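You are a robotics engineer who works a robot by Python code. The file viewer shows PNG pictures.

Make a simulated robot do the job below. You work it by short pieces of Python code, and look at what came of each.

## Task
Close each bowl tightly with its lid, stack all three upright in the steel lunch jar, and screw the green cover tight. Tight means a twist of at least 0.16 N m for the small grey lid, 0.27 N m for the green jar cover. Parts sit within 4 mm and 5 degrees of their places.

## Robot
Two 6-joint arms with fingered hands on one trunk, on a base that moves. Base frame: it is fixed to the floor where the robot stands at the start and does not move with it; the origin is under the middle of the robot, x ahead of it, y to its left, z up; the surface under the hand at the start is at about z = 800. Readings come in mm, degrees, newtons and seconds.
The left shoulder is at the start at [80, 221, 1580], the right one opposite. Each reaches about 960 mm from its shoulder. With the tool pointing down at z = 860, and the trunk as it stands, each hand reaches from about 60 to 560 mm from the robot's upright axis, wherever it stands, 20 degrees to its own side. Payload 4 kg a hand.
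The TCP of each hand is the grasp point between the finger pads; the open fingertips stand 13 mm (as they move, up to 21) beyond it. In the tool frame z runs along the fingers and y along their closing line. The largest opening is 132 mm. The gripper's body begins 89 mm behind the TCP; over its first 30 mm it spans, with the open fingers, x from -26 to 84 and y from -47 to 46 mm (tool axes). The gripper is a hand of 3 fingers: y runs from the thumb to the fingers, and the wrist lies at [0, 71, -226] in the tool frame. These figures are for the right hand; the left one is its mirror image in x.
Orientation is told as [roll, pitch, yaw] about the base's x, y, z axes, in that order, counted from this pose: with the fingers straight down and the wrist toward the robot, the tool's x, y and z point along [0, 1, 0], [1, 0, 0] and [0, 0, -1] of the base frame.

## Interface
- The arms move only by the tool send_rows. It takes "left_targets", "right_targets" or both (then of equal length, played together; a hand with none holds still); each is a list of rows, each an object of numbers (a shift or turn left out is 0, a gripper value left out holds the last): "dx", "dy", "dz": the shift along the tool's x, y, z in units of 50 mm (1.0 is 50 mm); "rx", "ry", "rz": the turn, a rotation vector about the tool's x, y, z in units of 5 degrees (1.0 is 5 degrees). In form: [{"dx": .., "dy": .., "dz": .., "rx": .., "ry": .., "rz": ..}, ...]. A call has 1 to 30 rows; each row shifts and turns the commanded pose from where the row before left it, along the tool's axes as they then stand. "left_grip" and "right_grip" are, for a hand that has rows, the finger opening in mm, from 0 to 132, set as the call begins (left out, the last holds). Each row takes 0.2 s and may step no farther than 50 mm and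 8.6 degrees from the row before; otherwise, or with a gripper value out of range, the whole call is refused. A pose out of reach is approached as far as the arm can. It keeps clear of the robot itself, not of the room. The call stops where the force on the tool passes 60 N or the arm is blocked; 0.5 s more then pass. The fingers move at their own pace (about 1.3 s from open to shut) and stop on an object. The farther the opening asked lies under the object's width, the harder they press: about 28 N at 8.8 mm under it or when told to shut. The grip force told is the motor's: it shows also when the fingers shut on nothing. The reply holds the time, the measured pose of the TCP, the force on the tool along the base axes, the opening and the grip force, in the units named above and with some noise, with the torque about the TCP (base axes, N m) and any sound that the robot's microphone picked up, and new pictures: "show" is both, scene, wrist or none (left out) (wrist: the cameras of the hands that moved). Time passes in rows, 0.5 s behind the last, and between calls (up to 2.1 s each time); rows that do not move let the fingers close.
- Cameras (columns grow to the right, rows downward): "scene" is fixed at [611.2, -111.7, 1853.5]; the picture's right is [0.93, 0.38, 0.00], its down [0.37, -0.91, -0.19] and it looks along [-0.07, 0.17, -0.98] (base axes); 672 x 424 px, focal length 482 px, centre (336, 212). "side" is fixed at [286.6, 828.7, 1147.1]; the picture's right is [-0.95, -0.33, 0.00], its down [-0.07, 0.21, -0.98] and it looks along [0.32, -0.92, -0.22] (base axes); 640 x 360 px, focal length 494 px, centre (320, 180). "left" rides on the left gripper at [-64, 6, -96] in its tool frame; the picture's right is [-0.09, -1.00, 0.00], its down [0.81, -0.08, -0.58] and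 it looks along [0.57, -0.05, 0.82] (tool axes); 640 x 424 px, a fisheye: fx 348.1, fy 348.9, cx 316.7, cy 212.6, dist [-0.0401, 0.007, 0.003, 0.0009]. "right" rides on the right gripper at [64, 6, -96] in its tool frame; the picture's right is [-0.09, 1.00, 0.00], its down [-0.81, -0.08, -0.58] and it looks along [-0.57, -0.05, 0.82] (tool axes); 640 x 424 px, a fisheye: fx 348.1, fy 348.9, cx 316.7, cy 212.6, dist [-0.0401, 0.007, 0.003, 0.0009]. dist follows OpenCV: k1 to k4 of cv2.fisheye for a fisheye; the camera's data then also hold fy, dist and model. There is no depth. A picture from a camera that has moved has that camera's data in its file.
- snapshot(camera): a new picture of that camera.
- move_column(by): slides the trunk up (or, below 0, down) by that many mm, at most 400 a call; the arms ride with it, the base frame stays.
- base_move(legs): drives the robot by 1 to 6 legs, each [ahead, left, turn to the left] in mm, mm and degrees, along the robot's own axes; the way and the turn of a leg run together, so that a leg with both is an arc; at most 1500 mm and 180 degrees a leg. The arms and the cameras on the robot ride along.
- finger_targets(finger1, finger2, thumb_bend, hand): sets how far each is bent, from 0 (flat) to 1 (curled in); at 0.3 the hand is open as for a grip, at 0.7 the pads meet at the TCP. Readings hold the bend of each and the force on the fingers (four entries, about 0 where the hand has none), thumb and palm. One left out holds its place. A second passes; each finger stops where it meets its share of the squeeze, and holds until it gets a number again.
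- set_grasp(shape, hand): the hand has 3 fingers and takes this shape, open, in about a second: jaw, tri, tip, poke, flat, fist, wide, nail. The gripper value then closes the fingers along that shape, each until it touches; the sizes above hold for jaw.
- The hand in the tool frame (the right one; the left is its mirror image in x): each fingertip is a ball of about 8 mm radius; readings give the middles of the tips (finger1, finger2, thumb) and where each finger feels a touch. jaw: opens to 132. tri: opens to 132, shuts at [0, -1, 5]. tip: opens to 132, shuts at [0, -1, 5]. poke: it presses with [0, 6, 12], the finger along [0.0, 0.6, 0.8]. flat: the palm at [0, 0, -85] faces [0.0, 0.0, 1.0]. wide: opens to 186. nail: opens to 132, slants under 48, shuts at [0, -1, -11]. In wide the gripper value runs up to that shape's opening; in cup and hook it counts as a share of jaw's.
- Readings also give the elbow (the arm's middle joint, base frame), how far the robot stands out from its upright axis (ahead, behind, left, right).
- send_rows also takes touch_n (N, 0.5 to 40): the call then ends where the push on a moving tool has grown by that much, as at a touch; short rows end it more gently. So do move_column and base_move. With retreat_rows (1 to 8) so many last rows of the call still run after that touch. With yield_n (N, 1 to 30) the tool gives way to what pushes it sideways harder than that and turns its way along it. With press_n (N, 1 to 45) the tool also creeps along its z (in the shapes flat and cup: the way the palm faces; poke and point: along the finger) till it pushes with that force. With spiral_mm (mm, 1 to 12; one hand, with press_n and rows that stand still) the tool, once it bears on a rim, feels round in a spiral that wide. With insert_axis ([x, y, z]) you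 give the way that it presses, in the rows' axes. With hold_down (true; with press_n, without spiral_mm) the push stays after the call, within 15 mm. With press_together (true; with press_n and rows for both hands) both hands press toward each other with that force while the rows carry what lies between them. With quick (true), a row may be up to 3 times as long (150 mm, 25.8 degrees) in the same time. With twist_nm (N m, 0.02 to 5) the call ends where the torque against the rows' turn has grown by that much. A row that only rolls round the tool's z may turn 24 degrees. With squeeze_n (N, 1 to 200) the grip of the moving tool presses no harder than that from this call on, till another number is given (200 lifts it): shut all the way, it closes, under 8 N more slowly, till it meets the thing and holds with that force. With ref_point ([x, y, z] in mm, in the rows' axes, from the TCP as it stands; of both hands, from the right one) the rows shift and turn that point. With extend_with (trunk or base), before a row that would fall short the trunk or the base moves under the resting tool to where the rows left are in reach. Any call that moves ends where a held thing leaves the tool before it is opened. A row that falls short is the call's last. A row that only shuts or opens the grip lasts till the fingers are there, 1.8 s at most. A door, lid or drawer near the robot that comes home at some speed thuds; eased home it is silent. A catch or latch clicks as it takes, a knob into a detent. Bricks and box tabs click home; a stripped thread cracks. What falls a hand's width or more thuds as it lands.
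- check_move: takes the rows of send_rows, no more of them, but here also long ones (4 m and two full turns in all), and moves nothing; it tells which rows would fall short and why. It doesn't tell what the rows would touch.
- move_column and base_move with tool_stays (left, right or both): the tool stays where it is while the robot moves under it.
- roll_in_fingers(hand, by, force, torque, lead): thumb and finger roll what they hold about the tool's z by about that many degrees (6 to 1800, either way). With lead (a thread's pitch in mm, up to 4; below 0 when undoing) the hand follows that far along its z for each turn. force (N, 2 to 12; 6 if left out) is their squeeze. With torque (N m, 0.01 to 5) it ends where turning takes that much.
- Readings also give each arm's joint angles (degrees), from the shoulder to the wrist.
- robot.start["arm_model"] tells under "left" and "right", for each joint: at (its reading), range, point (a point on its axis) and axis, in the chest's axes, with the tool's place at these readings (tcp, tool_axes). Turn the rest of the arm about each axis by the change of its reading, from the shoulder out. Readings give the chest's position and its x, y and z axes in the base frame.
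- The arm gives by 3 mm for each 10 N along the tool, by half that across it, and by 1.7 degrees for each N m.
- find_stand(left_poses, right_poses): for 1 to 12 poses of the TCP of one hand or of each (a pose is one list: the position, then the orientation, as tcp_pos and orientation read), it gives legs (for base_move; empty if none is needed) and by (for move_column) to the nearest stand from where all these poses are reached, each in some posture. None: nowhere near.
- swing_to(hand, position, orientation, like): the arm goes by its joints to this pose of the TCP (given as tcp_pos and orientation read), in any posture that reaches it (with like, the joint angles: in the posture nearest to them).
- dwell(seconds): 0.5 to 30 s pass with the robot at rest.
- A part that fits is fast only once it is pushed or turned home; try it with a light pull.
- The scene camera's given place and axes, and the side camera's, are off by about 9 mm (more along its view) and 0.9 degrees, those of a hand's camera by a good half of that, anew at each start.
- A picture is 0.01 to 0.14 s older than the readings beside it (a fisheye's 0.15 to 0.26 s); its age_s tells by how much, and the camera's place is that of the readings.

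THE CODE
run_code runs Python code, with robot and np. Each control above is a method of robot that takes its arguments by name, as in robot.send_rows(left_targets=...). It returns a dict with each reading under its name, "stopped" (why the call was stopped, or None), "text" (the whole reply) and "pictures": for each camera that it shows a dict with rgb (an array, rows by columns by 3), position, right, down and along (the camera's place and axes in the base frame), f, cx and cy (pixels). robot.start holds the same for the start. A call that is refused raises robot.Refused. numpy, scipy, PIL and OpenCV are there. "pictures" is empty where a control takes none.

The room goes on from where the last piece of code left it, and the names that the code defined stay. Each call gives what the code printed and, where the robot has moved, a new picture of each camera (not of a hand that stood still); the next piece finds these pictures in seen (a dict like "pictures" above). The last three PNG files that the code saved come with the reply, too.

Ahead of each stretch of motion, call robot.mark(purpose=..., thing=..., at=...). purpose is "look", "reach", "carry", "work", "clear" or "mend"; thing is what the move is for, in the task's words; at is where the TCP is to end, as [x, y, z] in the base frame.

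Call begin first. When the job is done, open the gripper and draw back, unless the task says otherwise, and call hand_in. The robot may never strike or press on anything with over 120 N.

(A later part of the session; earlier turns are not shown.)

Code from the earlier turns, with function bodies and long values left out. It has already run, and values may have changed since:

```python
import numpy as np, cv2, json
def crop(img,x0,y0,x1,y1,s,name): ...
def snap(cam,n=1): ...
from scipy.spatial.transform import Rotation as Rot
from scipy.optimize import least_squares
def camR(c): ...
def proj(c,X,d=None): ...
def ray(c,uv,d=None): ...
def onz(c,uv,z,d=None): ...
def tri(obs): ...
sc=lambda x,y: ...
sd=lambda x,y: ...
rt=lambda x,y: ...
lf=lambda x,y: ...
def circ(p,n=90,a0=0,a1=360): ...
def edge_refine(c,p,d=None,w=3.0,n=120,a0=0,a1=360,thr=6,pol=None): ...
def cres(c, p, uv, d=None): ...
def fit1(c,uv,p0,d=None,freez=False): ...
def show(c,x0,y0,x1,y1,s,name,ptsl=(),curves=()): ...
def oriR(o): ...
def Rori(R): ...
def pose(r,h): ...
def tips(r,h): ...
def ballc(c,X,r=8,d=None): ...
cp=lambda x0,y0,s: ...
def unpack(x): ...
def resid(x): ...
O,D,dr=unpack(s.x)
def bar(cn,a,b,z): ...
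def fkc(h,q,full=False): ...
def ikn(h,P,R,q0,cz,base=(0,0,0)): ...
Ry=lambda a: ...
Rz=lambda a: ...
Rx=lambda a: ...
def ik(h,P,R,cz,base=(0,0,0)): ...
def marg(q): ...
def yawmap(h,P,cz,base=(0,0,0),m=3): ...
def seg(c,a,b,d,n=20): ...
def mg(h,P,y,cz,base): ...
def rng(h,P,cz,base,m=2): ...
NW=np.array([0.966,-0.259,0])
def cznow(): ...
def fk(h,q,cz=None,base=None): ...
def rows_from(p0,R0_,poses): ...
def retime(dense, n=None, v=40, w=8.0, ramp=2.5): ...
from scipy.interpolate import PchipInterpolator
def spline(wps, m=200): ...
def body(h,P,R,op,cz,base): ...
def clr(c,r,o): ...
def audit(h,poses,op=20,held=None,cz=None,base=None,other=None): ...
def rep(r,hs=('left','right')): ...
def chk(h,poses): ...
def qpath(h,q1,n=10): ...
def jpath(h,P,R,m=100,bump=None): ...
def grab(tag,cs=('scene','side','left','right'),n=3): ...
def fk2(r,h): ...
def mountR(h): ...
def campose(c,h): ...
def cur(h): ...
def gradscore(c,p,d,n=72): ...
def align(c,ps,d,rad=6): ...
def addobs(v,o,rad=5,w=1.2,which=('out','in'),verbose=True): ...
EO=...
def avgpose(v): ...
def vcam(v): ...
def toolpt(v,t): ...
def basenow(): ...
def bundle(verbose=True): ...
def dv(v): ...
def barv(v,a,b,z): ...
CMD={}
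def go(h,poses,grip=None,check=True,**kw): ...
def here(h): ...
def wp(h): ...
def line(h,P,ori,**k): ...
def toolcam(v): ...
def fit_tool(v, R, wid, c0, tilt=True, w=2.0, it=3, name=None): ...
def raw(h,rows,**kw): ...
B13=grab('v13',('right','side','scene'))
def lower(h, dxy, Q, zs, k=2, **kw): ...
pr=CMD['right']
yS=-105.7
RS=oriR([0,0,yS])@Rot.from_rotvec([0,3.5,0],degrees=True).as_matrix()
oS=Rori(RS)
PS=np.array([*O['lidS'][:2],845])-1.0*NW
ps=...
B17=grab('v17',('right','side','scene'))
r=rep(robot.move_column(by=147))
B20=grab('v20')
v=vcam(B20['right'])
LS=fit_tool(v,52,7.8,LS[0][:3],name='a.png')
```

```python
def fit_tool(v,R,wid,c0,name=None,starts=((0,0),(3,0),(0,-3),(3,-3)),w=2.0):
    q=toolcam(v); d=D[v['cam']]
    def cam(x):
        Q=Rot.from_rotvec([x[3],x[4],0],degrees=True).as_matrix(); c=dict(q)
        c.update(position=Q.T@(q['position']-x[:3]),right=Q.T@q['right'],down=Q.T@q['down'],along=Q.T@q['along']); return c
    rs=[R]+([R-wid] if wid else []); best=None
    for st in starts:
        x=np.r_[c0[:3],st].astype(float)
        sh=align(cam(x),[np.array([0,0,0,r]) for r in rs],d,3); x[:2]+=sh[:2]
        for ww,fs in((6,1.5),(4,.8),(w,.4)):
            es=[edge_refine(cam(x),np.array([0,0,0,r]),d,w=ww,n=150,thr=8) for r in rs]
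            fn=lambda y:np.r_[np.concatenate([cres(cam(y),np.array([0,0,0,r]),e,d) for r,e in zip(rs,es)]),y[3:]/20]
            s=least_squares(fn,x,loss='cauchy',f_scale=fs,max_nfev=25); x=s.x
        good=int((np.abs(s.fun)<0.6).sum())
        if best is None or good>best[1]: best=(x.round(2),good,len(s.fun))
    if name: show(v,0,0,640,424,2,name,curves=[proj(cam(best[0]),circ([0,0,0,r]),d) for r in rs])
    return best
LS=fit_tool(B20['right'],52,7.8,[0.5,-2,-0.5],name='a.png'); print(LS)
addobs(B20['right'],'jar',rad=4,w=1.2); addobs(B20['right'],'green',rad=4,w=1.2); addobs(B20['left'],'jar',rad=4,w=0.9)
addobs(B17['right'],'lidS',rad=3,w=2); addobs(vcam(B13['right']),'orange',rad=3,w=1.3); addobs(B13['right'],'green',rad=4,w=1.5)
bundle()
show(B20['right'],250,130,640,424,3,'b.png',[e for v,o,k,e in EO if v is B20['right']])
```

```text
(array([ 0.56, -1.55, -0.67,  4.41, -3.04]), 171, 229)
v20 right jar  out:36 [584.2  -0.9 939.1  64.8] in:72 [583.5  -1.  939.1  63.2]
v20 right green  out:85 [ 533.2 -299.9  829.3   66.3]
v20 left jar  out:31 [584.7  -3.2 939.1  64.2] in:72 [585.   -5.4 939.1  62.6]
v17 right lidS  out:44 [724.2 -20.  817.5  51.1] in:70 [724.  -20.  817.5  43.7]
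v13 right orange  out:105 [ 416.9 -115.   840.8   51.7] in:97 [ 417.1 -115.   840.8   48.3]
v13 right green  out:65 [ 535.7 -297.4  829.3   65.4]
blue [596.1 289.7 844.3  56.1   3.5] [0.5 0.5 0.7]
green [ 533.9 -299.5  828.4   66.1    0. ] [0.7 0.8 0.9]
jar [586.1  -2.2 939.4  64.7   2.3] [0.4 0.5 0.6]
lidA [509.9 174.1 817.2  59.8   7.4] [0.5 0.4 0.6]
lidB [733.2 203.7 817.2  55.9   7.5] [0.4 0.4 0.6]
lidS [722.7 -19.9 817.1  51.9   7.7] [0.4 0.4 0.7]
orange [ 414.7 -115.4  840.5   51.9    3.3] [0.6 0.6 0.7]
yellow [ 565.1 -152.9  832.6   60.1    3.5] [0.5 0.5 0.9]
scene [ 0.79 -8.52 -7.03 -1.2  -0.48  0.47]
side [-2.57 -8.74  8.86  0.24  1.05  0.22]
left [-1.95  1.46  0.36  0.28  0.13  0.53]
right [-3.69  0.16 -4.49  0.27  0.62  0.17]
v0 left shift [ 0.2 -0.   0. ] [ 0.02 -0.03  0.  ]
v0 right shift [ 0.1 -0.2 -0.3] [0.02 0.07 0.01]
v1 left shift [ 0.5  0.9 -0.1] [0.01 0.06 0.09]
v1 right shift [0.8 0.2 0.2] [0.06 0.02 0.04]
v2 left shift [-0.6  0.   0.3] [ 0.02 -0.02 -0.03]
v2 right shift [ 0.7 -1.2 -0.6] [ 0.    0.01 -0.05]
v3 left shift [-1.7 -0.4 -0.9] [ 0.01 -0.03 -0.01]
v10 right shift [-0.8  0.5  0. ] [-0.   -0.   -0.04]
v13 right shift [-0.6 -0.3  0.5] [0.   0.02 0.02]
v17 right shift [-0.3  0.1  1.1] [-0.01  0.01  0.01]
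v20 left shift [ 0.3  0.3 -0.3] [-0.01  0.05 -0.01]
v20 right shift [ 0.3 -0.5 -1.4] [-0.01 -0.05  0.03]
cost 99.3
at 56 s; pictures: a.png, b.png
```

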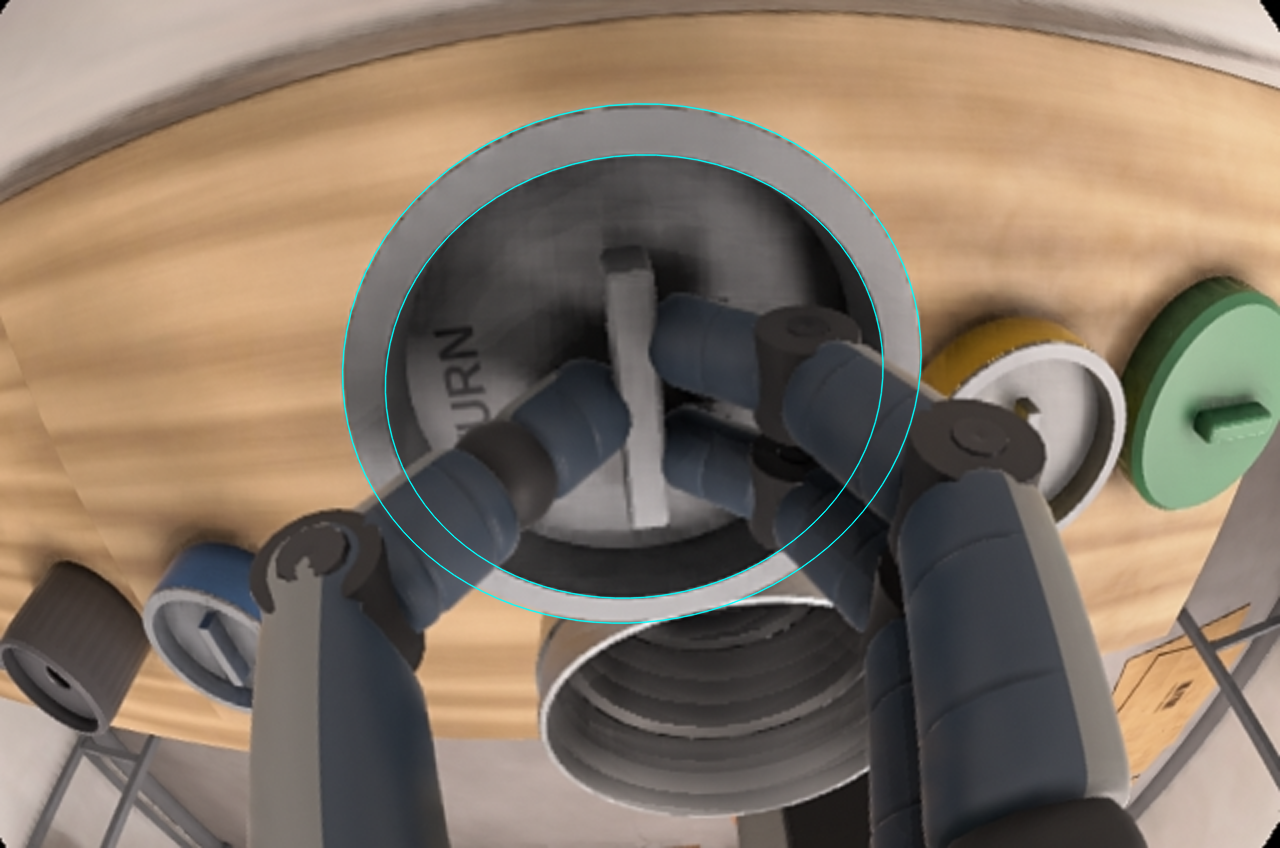

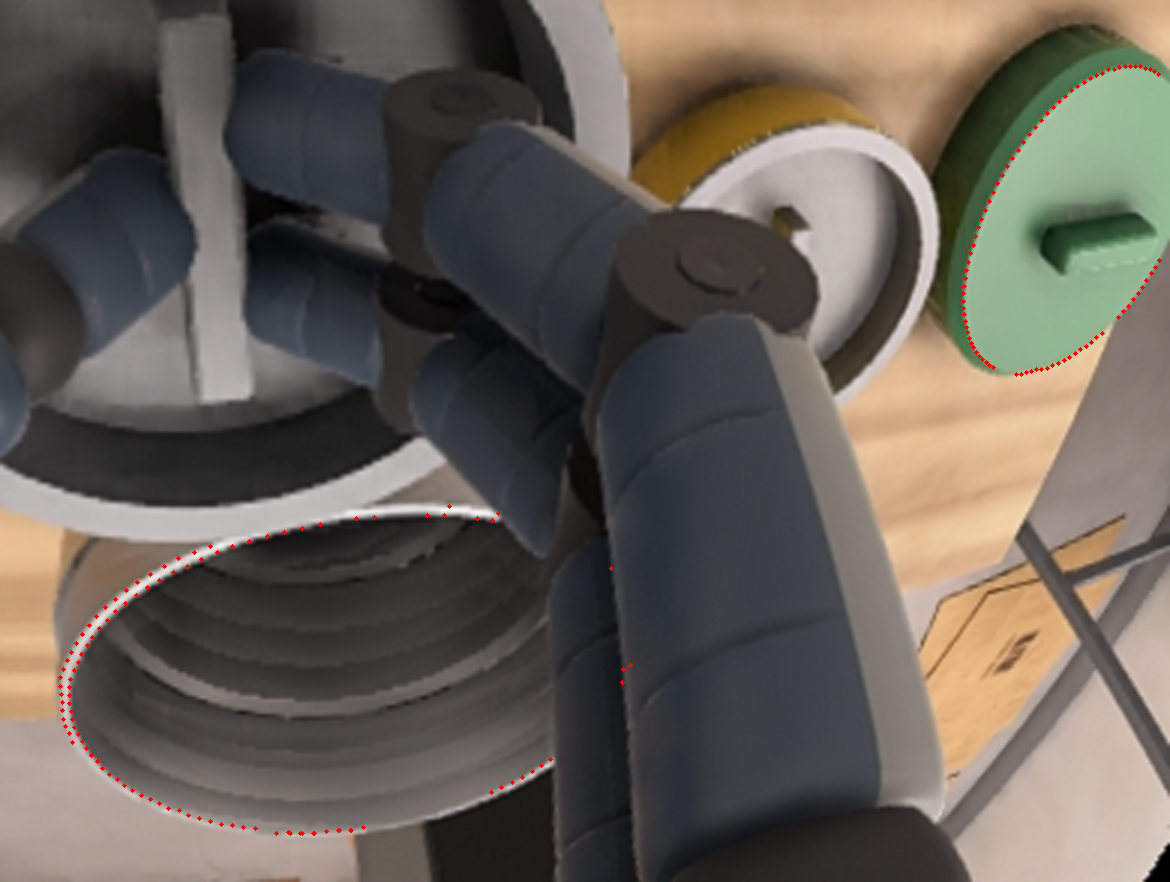

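```python
def toolfor(c,psi,L):
    Q=Rot.from_rotvec([L[3],L[4],0],degrees=True).as_matrix(); R=oriR([0,0,psi])@Q.T
    return np.array(c,float)-R@L[:3],R
def lidpath(wps,L,start=None,m=240):
    W=np.array(wps,float); d=np.r_[0,np.cumsum(np.sqrt(np.maximum(np.linalg.norm(np.diff(W[:,:3],axis=0),axis=1),np.abs(np.diff(W[:,3]))*3)+1e-6))]
    u=np.linspace(0,d[-1],m); X=PchipInterpolator(d,W)(u); out=[toolfor(x[:3],x[3],L) for x in X]
    if start is not None:
        dp=start[0]-out[0][0]; dr=Rot.from_matrix(out[0][1].T@start[1]).as_rotvec()
        out=[(p+dp*max(0,1-t/d[1]),R@Rot.from_rotvec(dr*max(0,1-t/d[1])).as_matrix()) for (p,R),t in zip(out,u)]
    return out
LSx=LS[0].copy()
for z in(840,870,900):
    print(z,[(y,(lambda s:s[0][0][[3,4,5,6]].round(0).astype(int).tolist() if s else None)(ik('right',*toolfor([414.7,-115.4,z],y,LSx),cznow(),basenow()))) for y in(-160,-150,-140,-60,0,20,40,100,170,180,190,200)])
CMD['right']=(np.array([722.2,-19.6,964.3]),oriR([3.62,-0.41,-105.5]))
oc=O['orange']
dn=lidpath([[722,-18,965,-105.5],[668,-118,950,-92],[545,-155,912,-55],[455,-135,884,0],[420,-119,876,80],[oc[0],oc[1],868,184]],LSx,CMD['right'])
ps=retime(dn,v=40,w=8.4,ramp=2.5); audit('right',ps,10,held=(52,17))
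print(robot.check_move(right_targets=rows_from(*CMD['right'],ps[1::2]))['text'])
```

```text
840 [(-160, [88, -7, -37, -174]), (-150, [88, 5, -37, 166]), (-140, [88, 16, -39, 147]), (-60, [80, 34, -86, 62]), (0, [73, 11, -107, 14]), (20, [72, 1, -108, -3]), (40, [71, -9, -107, -20]), (100, [77, -32, -89, -67]), (170, [86, -31, -49, -127]), (180, [87, -26, -44, -140]), (190, [87, -17, -39, -156]), (200, [88, -7, -37, -174])]
870 [(-160, [94, -6, -42, -175]), (-150, [95, 5, -42, 167]), (-140, [94, 15, -44, 150]), (-60, [87, 34, -90, 65]), (0, [80, 12, -112, 15]), (20, [79, 1, -114, -3]), (40, [79, -9, -113, -21]), (100, [84, -33, -93, -70]), (170, [92, -29, -53, -130]), (180, [93, -24, -48, -143]), (190, [94, -16, -44, -158]), (200, [94, -6, -42, -175])]
900 [(-160, [101, -5, -47, -176]), (-150, [101, 4, -47, 167]), (-140, [101, 14, -48, 151]), (-60, [94, 34, -94, 68]), (0, [87, 12, -117, 16]), (20, [86, 1, -119, -3]), (40, [85, -10, -118, -22]), (100, [90, -33, -98, -73]), (170, [99, -28, -58, -133]), (180, [100, -22, -53, -146]), (190, [100, -15, -49, -160]), (200, [101, -5, -47, -176])]
right 38 rows; margins [28, 33, 38, 35, 29, 23, 19, 15, 11, 8, 6, 4, 2, 1, 0, 0, 0, 0, 0, 1, 3, 5, 7, 10, 13, 17, 21, 25, 29, 34, 39, 44, 49, 52, 46, 36, 27, 23] {'wall': (12, 'cam', 0), 'table': (51, 'tip', 37), 'jar': (36, 'knuckle', 5), 'arm': (221, 'wrist/elbow', 29), 'held-jar': (15, 'held', 1)}
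every row is in reach
right fingertips at the last pose, as now bent (base frame): [[406.0, -126.0, 865.0], [405.0, -102.0, 862.0], [424.0, -113.0, 864.0]]
at 56 s; pictures: scene, side
```

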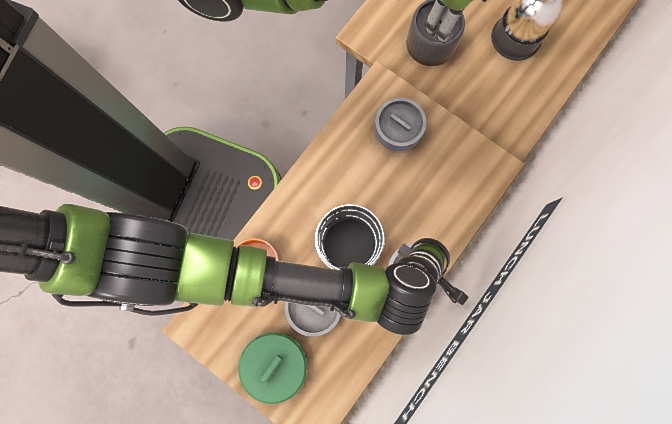

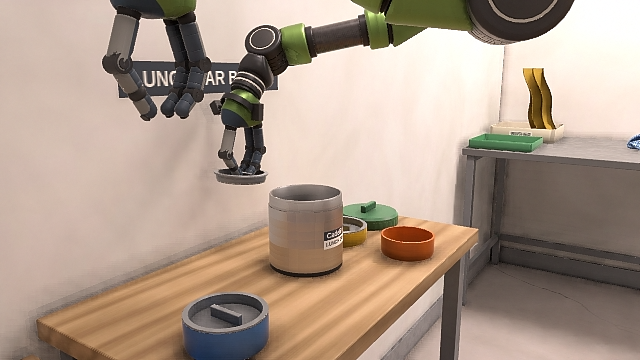

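```python
dn=lidpath([[722,-18,965,-105.5],[672,-120,940,-80],[600,-175,900,-30],[525,-165,880,25],[450,-132,876,100],[oc[0],oc[1],868,190]],LSx,CMD['right'])
ps=retime(dn,n=30,v=40,w=10.8,ramp=2.8); audit('right',ps,10,held=(52,17))
rw=rows_from(*CMD['right'],ps); print(max(5*np.linalg.norm([x['rx'],x['ry'],x['rz']]) for x in rw),max(50*np.linalg.norm([x['dx'],x['dy'],x['dz']]) for x in rw))
robot.mark(purpose='carry',thing='small grey lid',at=[415,-115,843])
r=go('right',ps,quick=True)
B21=grab('v21',('right','side','scene')); v=vcam(B21['right']); print(ps[-1][0],v['tcp'],Rori(v['R']),Rori(ps[-1][1]))
LS=fit_tool(v,51.9,7.7,LSx[:3],starts=(LSx[3:],(0,-3))); print(LS)
lc=v['tcp']+v['R']@LS[0][:3]; print(lc, (v['R']@Rot.from_rotvec([*LS[0][3:],0],degrees=True).as_matrix())[:,2])
show(B21['side'],360,190,460,270,12,'a.png',curves=[proj(B21['side'],circ(O['orange']),D['side']),proj(B21['side'],circ([*lc,51.9]),D['side'])])
show(v,130,0,510,130,4,'b.png',curves=[proj(v,circ(O['orange']),D['right'])])
```

```text
right 30 rows; margins [27, 30, 33, 32, 26, 21, 16, 13, 9, 7, 5, 4, 4, 4, 5, 7, 9, 12, 15, 20, 24, 30, 35, 41, 48, 53, 43, 30, 19, 13] {'wall': (14, 'cam', 0), 'table': (51, 'tip', 29), 'jar': (42, 'knuckle', 4), 'arm': (233, 'wrist/elbow', 24), 'held-jar': (11, 'held', 1)}
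10.757202244380768 39.818943057357345
t 62.8 stopped: None | chest z 1581.6 base [52.6, 0.5, 0.0]
  right [414.0, -113.6, 868.4] [3.0, -4.4, -170.8] F [0.6, 0.0, -0.4] T [0.01, 0.0, 0.0] open 6.5 grip 27.7 [11.9, 13.8, 0.0, 0.1, 26.0, 0.0] q [-25.8, -16.9, 0.0, 94.0, -17.1, -44.3, -155.9]
  extra {'right_touch': [[12.2, 2.7, 3.9], [-10.9, 2.2, 3.8], [-0.3, -6.2, 2.8]], "right joints allow a turn about the tool's z of": [130.0, 0.0]}
[ 413.01238216 -115.13522537  867.42238462] [ 413.39330468 -113.08685174  869.00210443] [   2.95497867   -4.35733632 -170.74181677] [   3.04601408   -4.40792624 -170.11725464]
(array([ 0.67, -1.57, -0.97,  3.29, -3.04]), 175, 232)
[ 415.11320835 -113.43377118  869.88317098] [-0.01865905 -0.00148151 -0.99982481]
at 63 s; pictures: scene, right, side, a.png, b.png
```

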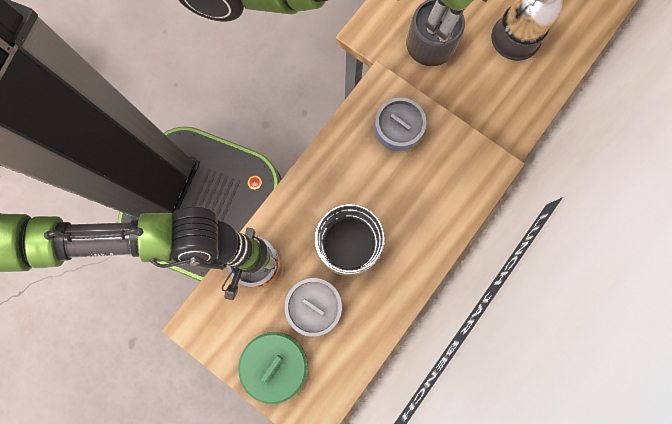

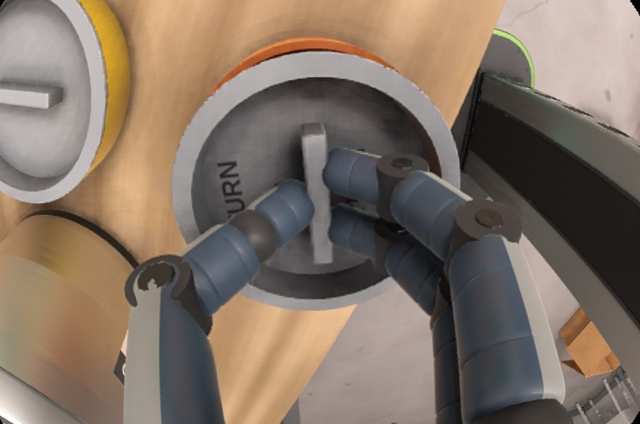

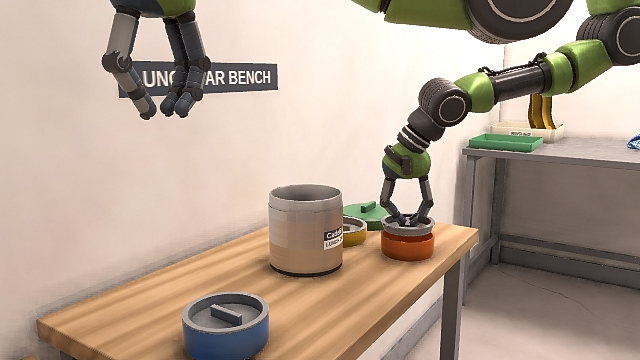

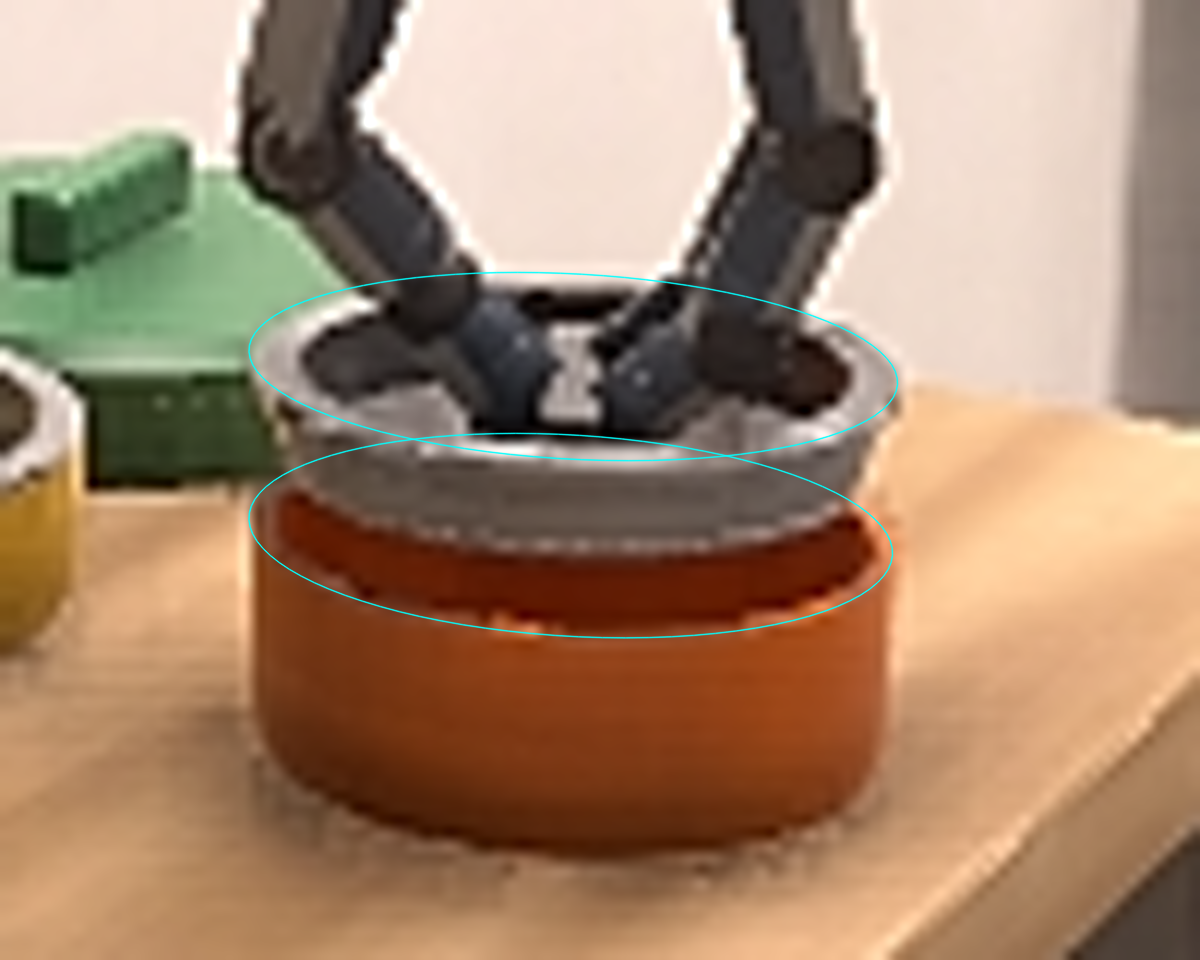

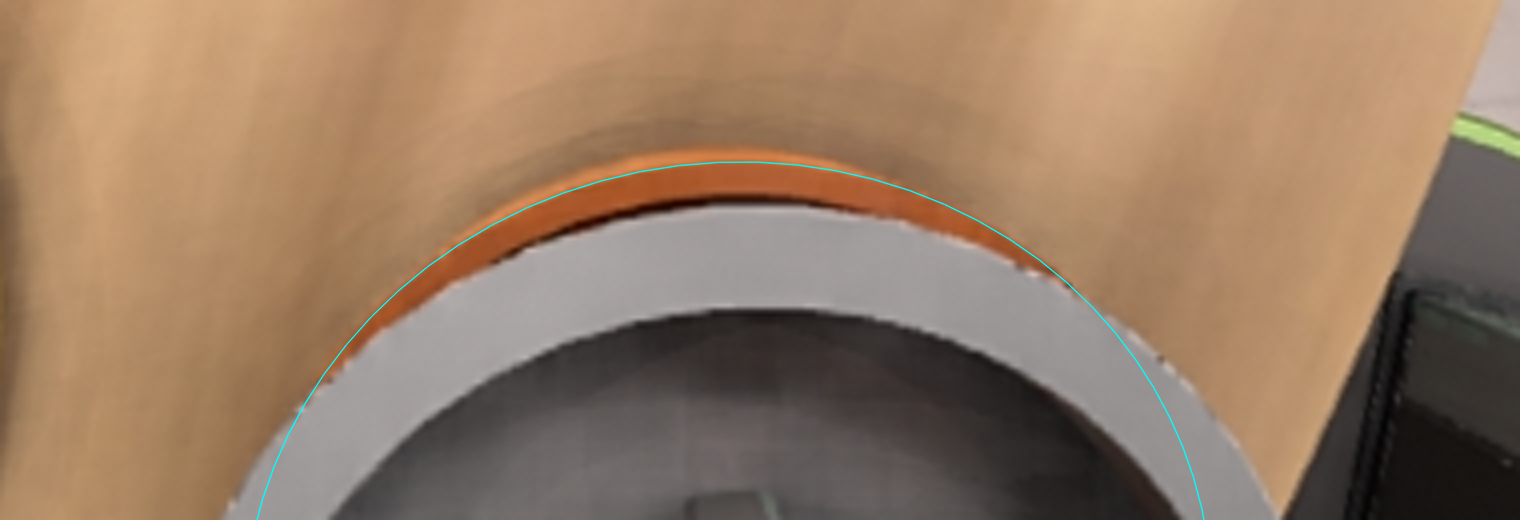

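```python
def arcfit(v,p,a0,a1,rs,w=5):
    d=D[v['cam']]; x=np.zeros(2)
    for ww in(w,2):
        es=[edge_refine(v,np.array([p[0]+x[0],p[1]+x[1],p[2],r]),d,w=ww,n=60,a0=a0,a1=a1) for r in rs]
        s=least_squares(lambda y:np.r_[np.concatenate([cres(v,np.array([p[0]+y[0],p[1]+y[1],p[2],r]),e,d) for r,e in zip(rs,es)]),y/3],x,loss='cauchy',f_scale=.5); x=s.x
    return p[:2]+x,int((np.abs(s.fun)<.7).sum()),es
c,n_,es=arcfit(v,O['orange']+[0,-1.2,0,0],-80-42,-80+42,[51.9],w=3); print(c,n_)
off=c-lc[:2]; print('bowl minus lid',off)
LSx=LS[0].copy()
dt=v['R'].T@np.r_[off,0]
robot.mark(purpose='carry',thing='small grey lid',at=[413,-116,845])
r=lower('right',dt[:2]*0.9,[1.1,0,0],[3.5,4,3.5,3,2.5]+[1.5]*10,touch_n=4)
B22=grab('v22',('right','side')); v=vcam(B22['right']); LS=fit_tool(v,51.9,7.7,LSx[:3],starts=(LSx[3:],)); print(LS)
lc=v['tcp']+v['R']@LS[0][:3]; print(lc, (v['R']@Rot.from_rotvec([*LS[0][3:],0],degrees=True).as_matrix())[:,2])
show(B22['side'],360,190,460,270,12,'a.png',curves=[proj(B22['side'],circ(O['orange']),D['side'])])
```

```text
[ 414.60683804 -115.50034632] 47
bowl minus lid [-0.50637031 -2.06657514]
t 65.7 stopped: stopped in row 12 (right hand): the force on the tool changed by as much as was asked; the commanded pose now lies on the row's line, as far along as the tool got | chest z 1581.5 base [52.6, 0.5, 0.0]
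  right [413.9, -114.8, 845.9] [2.6, -3.0, -170.4] F [-0.1, -0.1, 0.6] T [0.0, -0.02, 0.01] open 6.0 grip 27.8 [11.1, 13.8, 0.1, 0.1, 27.6, 0.0] q [-25.4, -16.5, 0.0, 89.6, -18.4, -39.1, -154.4]
  extra {'right_touch': [[11.9, 2.2, 3.8], [-11.1, 1.0, 4.0], [-0.1, -7.6, 4.1]], "right joints allow a turn about the tool's z of": [340.0, 0.0], 'stopped in row 12 (right hand)': "the force on the tool changed by as much as was asked; the commanded pose now lies on the row's line, as far along as the tool got"}
(array([ 0.59, -1.86, -0.73,  3.03, -2.85]), 169, 237)
[ 415.44913124 -114.29599476  846.74470419] [-0.00170829  0.00387662 -0.99999103]
at 66 s; pictures: scene, right, side, a.png
```

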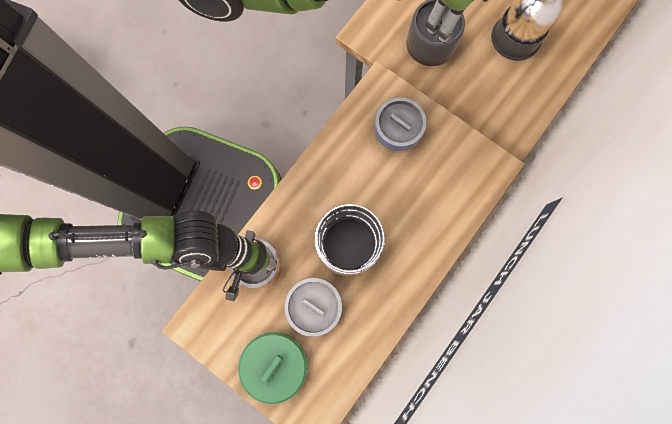

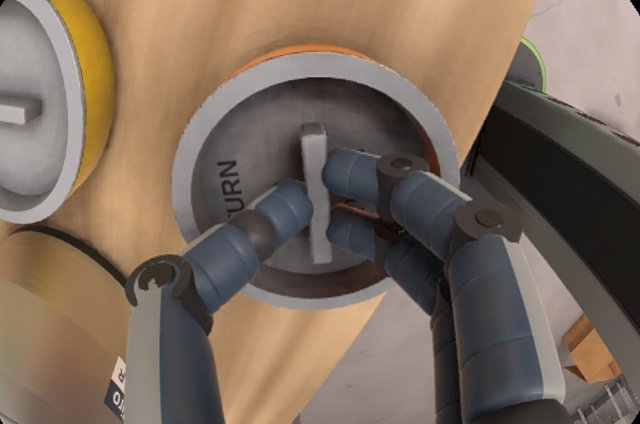

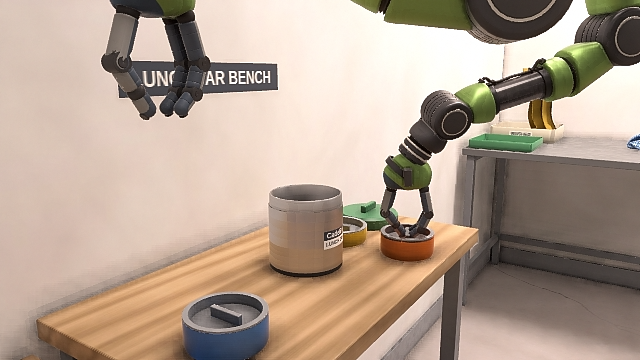

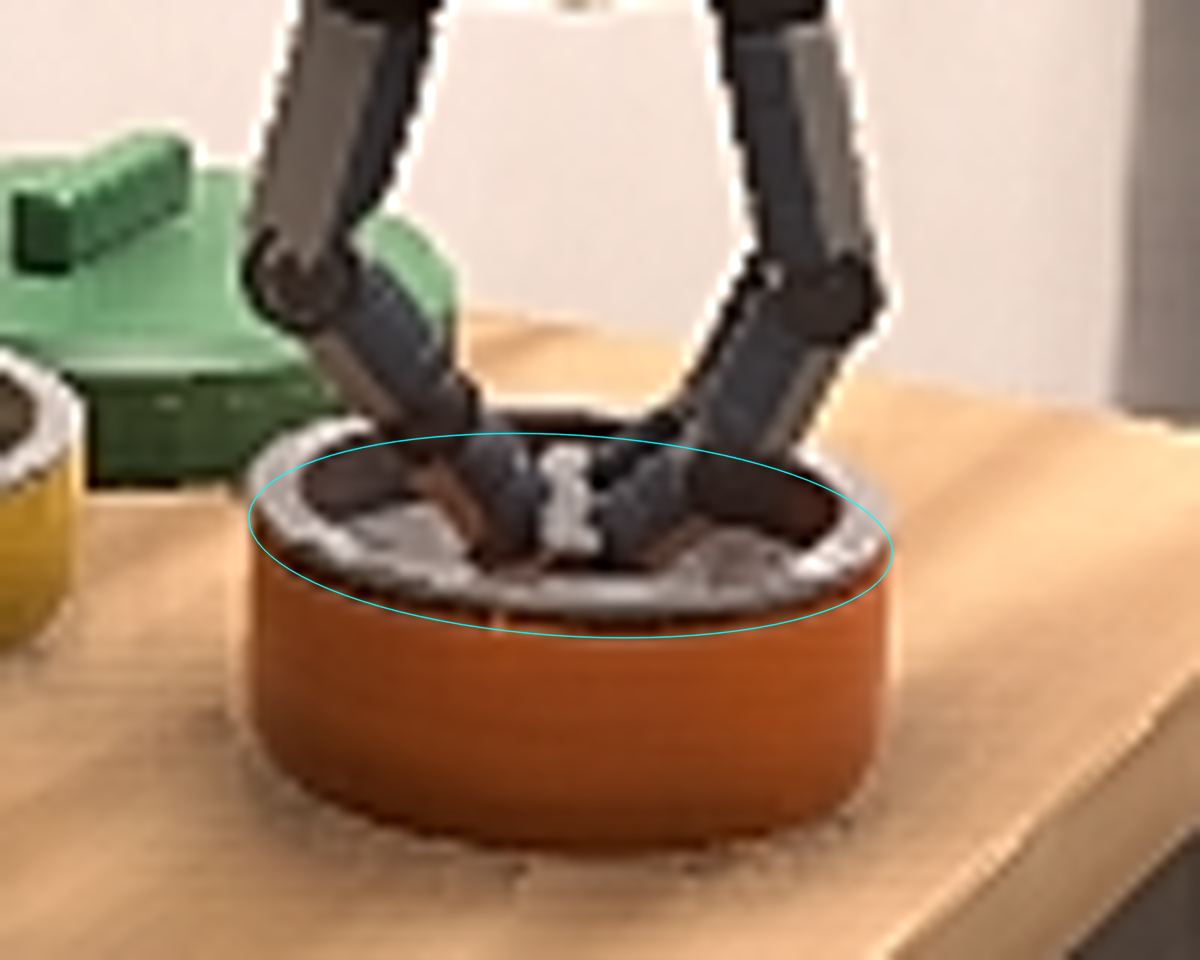

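```python
def turnrows(h,degs,Rv):
    ax=Rv.T@np.array([0,0,-1.]); return [dict(rx=float(ax[0]*d/5),ry=float(ax[1]*d/5),rz=float(ax[2]*d/5)) for d in degs],ax
LSx=LS[0].copy()
Rv=Rot.from_matrix(np.array([CMD['right'][1],v['R']])).mean().as_matrix()
degs=[0,0,3,6]+[8.4]*26
rows,ax=turnrows('right',degs,Rv); print(ax,sum(degs))
print(robot.check_move(right_targets=turnrows('right',[20]*17,Rv)[0])['text'])
robot.mark(purpose='work',thing='small grey lid',at=[415,-115,842])
r=raw('right',rows,press_n=16,insert_axis=ax.round(4).tolist(),twist_nm=0.10,ref_point=[float(LSx[0]),float(LSx[1]),0.0])
B23=grab('v23',('right','side','scene')); v=vcam(B23['right']); LS=fit_tool(v,51.9,7.7,LSx[:3],starts=(LSx[3:],)); print(LS)
lc=v['tcp']+v['R']@LS[0][:3]; print(lc, (v['R']@Rot.from_rotvec([*LS[0][3:],0],degrees=True).as_matrix())[:,2])
show(B23['side'],360,190,460,270,12,'a.png',curves=[proj(B23['side'],circ(O['orange']),D['side'])])
```

```text
[-0.04929036 -0.05579602  0.99722478] 227.4
every row is in reach
right fingertips at the last pose, as now bent (base frame): [[413.0, -129.0, 842.0], [402.0, -108.0, 840.0], [423.0, -109.0, 841.0]]
t 72.3 stopped: None | chest z 1581.5 base [52.6, 0.5, 0.0]
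  right [415.5, -116.1, 843.3] [2.6, -3.1, -37.5] F [-1.4, 1.2, 13.6] T [-0.05, 0.06, 0.05] open 7.0 grip 28.1 [13.3, 17.4, 0.0, 0.1, 34.9, 0.0] q [-10.4, -3.7, 0.0, 77.3, 28.3, -97.7, 44.7]
  extra {'right_touch': [[11.6, 2.0, 3.7], [-12.1, 3.1, 4.7], [-2.0, -5.8, 4.0]], "right joints allow a turn about the tool's z of": [110.0, -230.0]}
(array([ 0.73, -0.75, -1.8 ,  3.2 , -2.49]), 152, 233)
[ 415.14324723 -114.72571606  844.93074975] [ 0.00018629  0.00252862 -0.99999679]
at 72 s; pictures: scene, right, side, a.png
```

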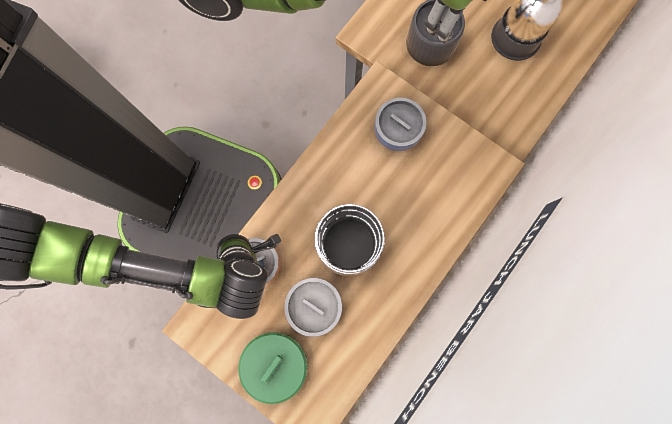

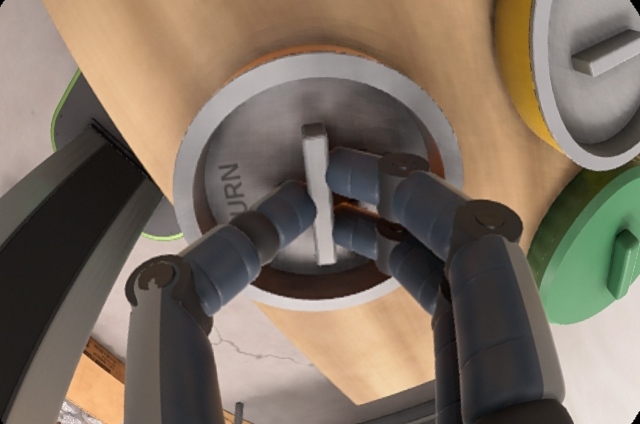

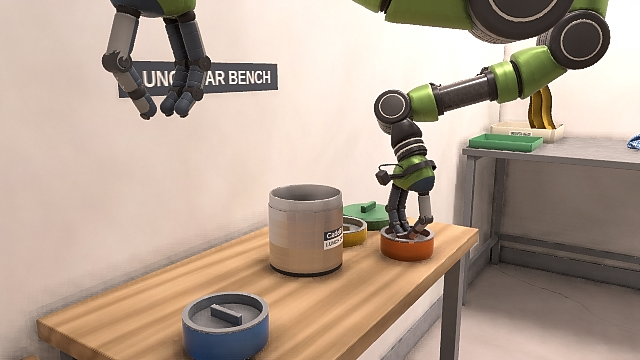

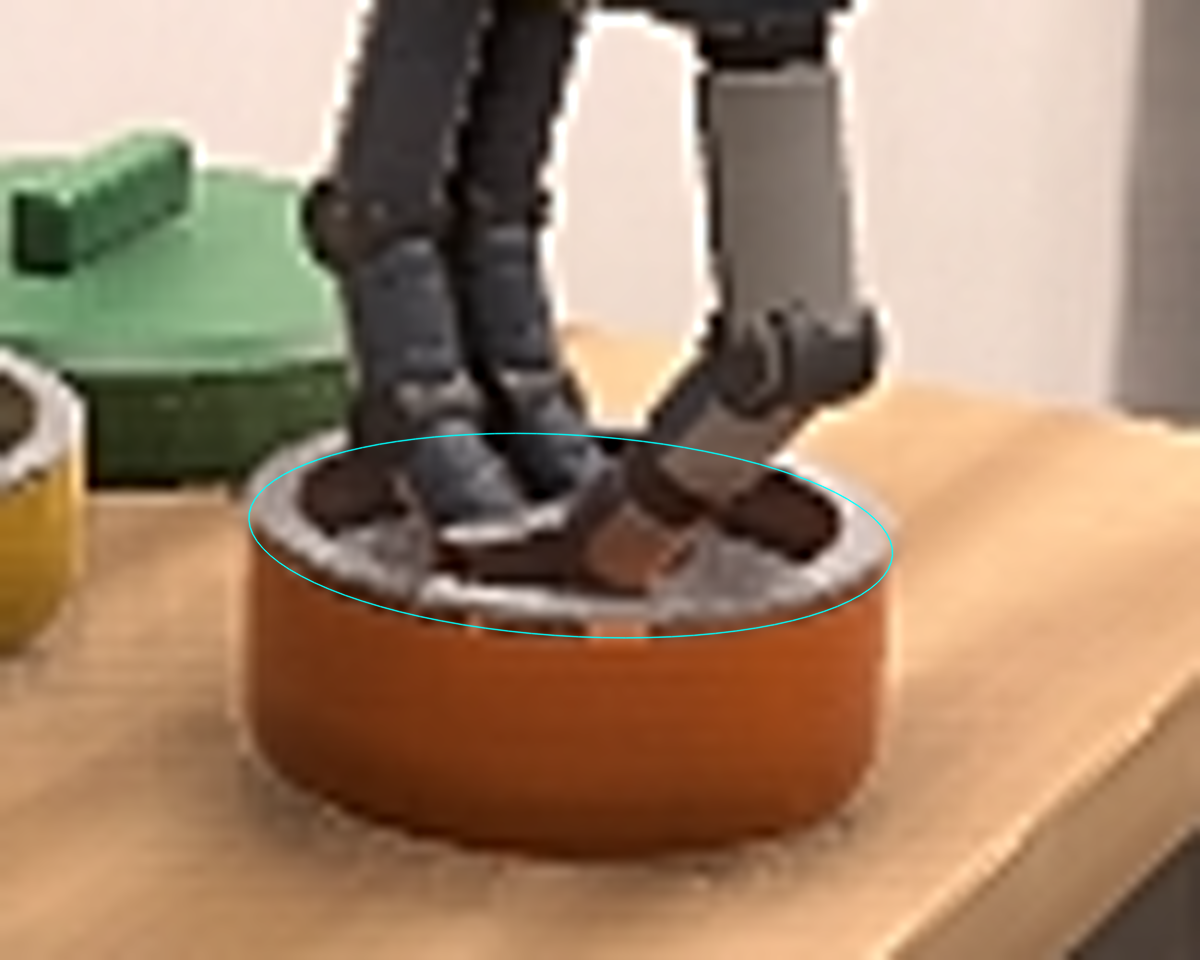

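```python
rows,ax=turnrows('right',[3,6]+[7]*14+[3],Rv)
r=raw('right',rows,press_n=18,insert_axis=ax.round(4).tolist(),twist_nm=0.10,ref_point=[float(LS[0][0]),float(LS[0][1]),0.0])
B24=grab('v24',('right','side','scene')); v=vcam(B24['right']); LS=fit_tool(v,51.9,7.7,LS[0][:3],starts=(LS[0][3:],)); print(LS)
lc=v['tcp']+v['R']@LS[0][:3]; print(lc, (v['R']@Rot.from_rotvec([*LS[0][3:],0],degrees=True).as_matrix())[:,2])
show(B24['side'],360,190,460,270,12,'a.png',curves=[proj(B24['side'],circ(O['orange']),D['side'])])
```

```text
t 76.3 stopped: None | chest z 1582.1 base [52.6, 0.5, 0.0]
  right [414.6, -116.2, 842.2] [3.1, -3.3, -147.6] F [-2.4, -0.7, 17.3] T [0.09, 0.13, 0.07] open 7.0 grip 27.7 [13.5, 23.9, 0.1, 0.1, 31.3, 0.1] q [-20.1, -16.4, 0.0, 88.6, 8.6, -36.0, 161.4]
  extra {'right_touch': [[11.7, 3.1, 3.9], [-12.7, 4.0, 7.9], [-0.3, -4.8, 3.0]], "right joints allow a turn about the tool's z of": [0.0, -340.0]}
(array([ 0.69, -0.42, -1.93,  3.31, -2.81]), 160, 217)
[ 415.68246578 -114.87910056  844.10282921] [ 0.00234645 -0.0020809  -0.99999508]
at 76 s; pictures: scene, right, side, a.png
```

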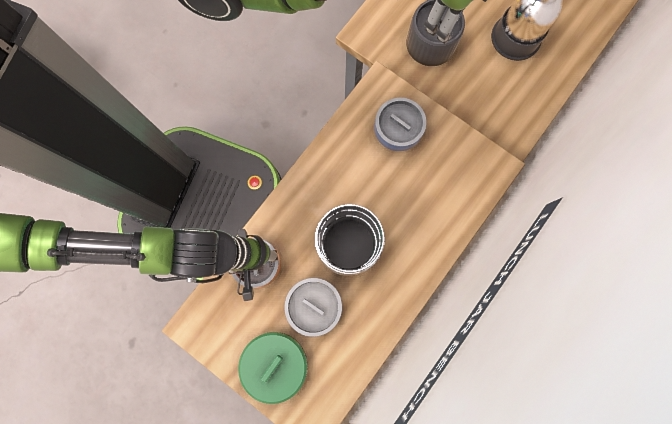

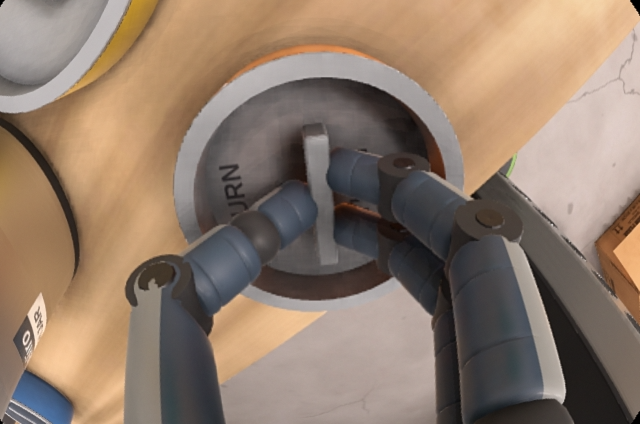

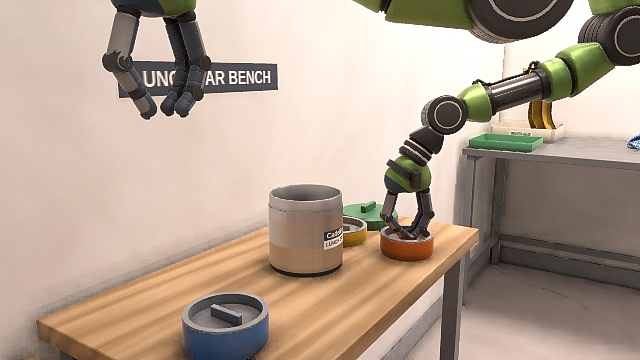

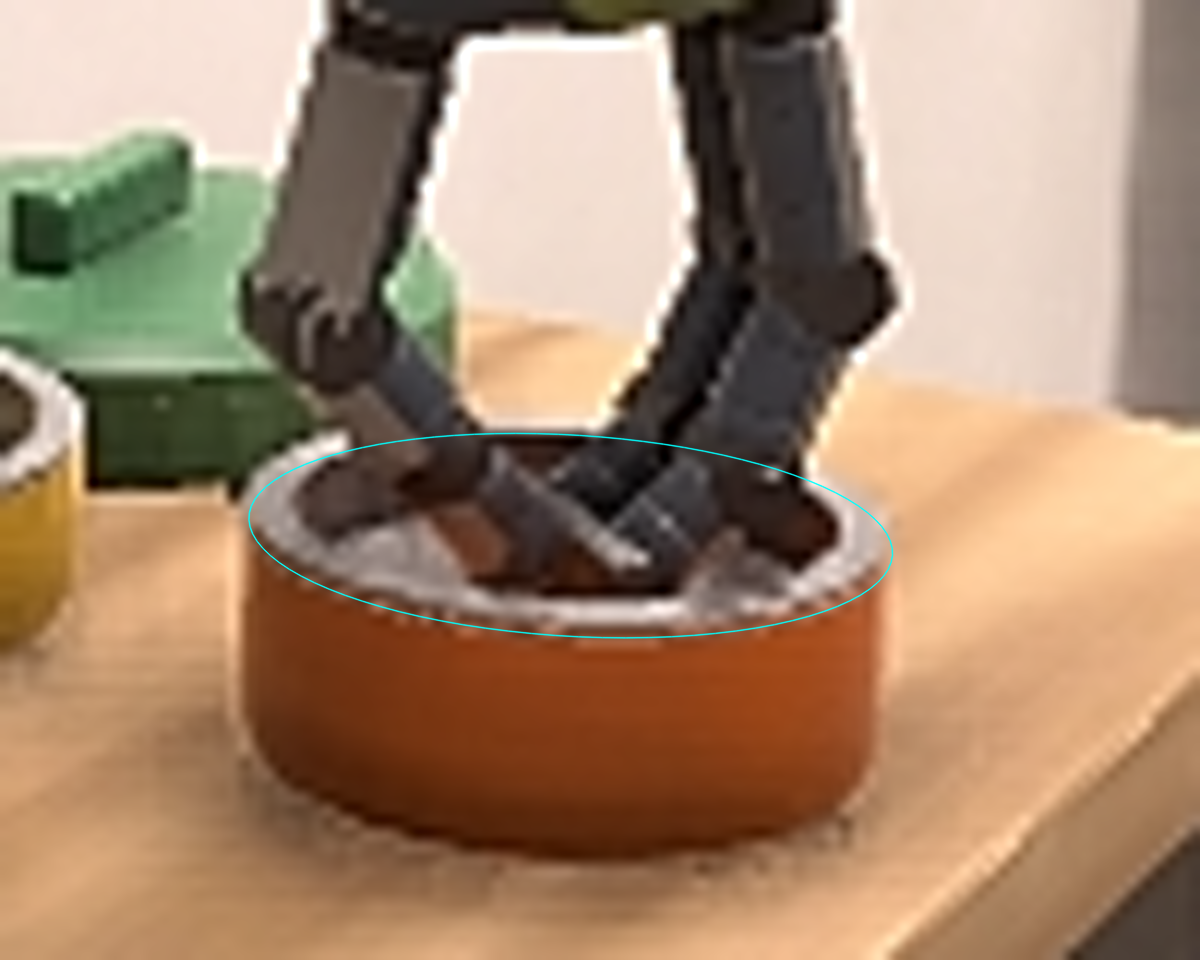

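```python
def vert(ax,d): return dict(dx=float(ax[0]*d/50),dy=float(ax[1]*d/50),dz=float(ax[2]*d/50))
robot.mark(purpose='reach',thing='small grey lid',at=[415,-115,843])
r=raw('right',[vert(ax,-4),vert(ax,-3.5)])
CMD['right']=here('right'); p0,R0c=CMD['right']
Lg=np.array([0.3,-0.7,-0.7,2.6,-3.2]); cO=[415.4,-115.0]
psi0=-147.6
dn=lidpath([[*cO,p0[2]+0.7,psi0],[*cO,862,psi0+2],[*cO,866,psi0+30],[*cO,866,psi0+150],[*cO,862,psi0+179],[*cO,853,psi0+180]],Lg,CMD['right'])
ps=[CMD['right']]*2+retime(dn,v=11,w=15,ramp=2); audit('right',ps,17)
r=go('right',ps,grip=17,quick=True)
B25=grab('v25',('right',)); v=vcam(B25['right']); LS=fit_tool(v,51.9,7.7,[0,0,9],starts=(Lg[3:],),name='a.png'); print(LS,v['tcp'])
```

```text
t 77.0 stopped: None | chest z 1581.5 base [52.7, 0.5, 0.0]
  right [414.2, -116.6, 842.7] [2.9, -3.5, -147.5] F [-0.1, 0.2, 0.4] T [-0.02, 0.07, 0.03] open 6.7 grip 28.1 [12.8, 13.9, 0.0, 0.0, 27.0, 0.1] q [-20.1, -16.7, 0.0, 89.2, 8.6, -36.4, 161.3]
  extra {'right_touch': [[12.9, 3.3, 3.9], [-10.3, 2.9, 4.8], [-0.1, -5.1, 3.0]], "right joints allow a turn about the tool's z of": [0.0, -340.0]}
right 18 rows; margins [11, 11, 11, 12, 33, 49, 51, 44, 35, 26, 18, 12, 7, 3, 1, 0, 2, 3] {'wall': (239, 'wrist', 13), 'table': (27, 'tip', 0), 'jar': (65, 'cam', 10), 'arm': (274, 'fore/elbow', 16)}
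t 82.1 stopped: None | chest z 1581.8 base [52.6, 0.5, 0.0]
  right [415.4, -116.0, 852.9] [3.2, -2.5, 31.9] F [0.1, 0.0, 0.2] T [-0.03, 0.03, 0.02] open 18.2 grip 0.1 [0.0, 0.0, 0.1, 0.1, 0.0, 0.0] q [-20.3, 1.1, 0.0, 73.6, -5.0, -111.9, -13.2]
  extra {"right joints allow a turn about the tool's z of": [190.0, -160.0]}
(array([-0.42, -1.78,  8.41,  2.68, -3.32]), 148, 235) [ 416.11714725 -115.57731976  852.72516985]
at 82 s; pictures: scene, right, side, a.png
```

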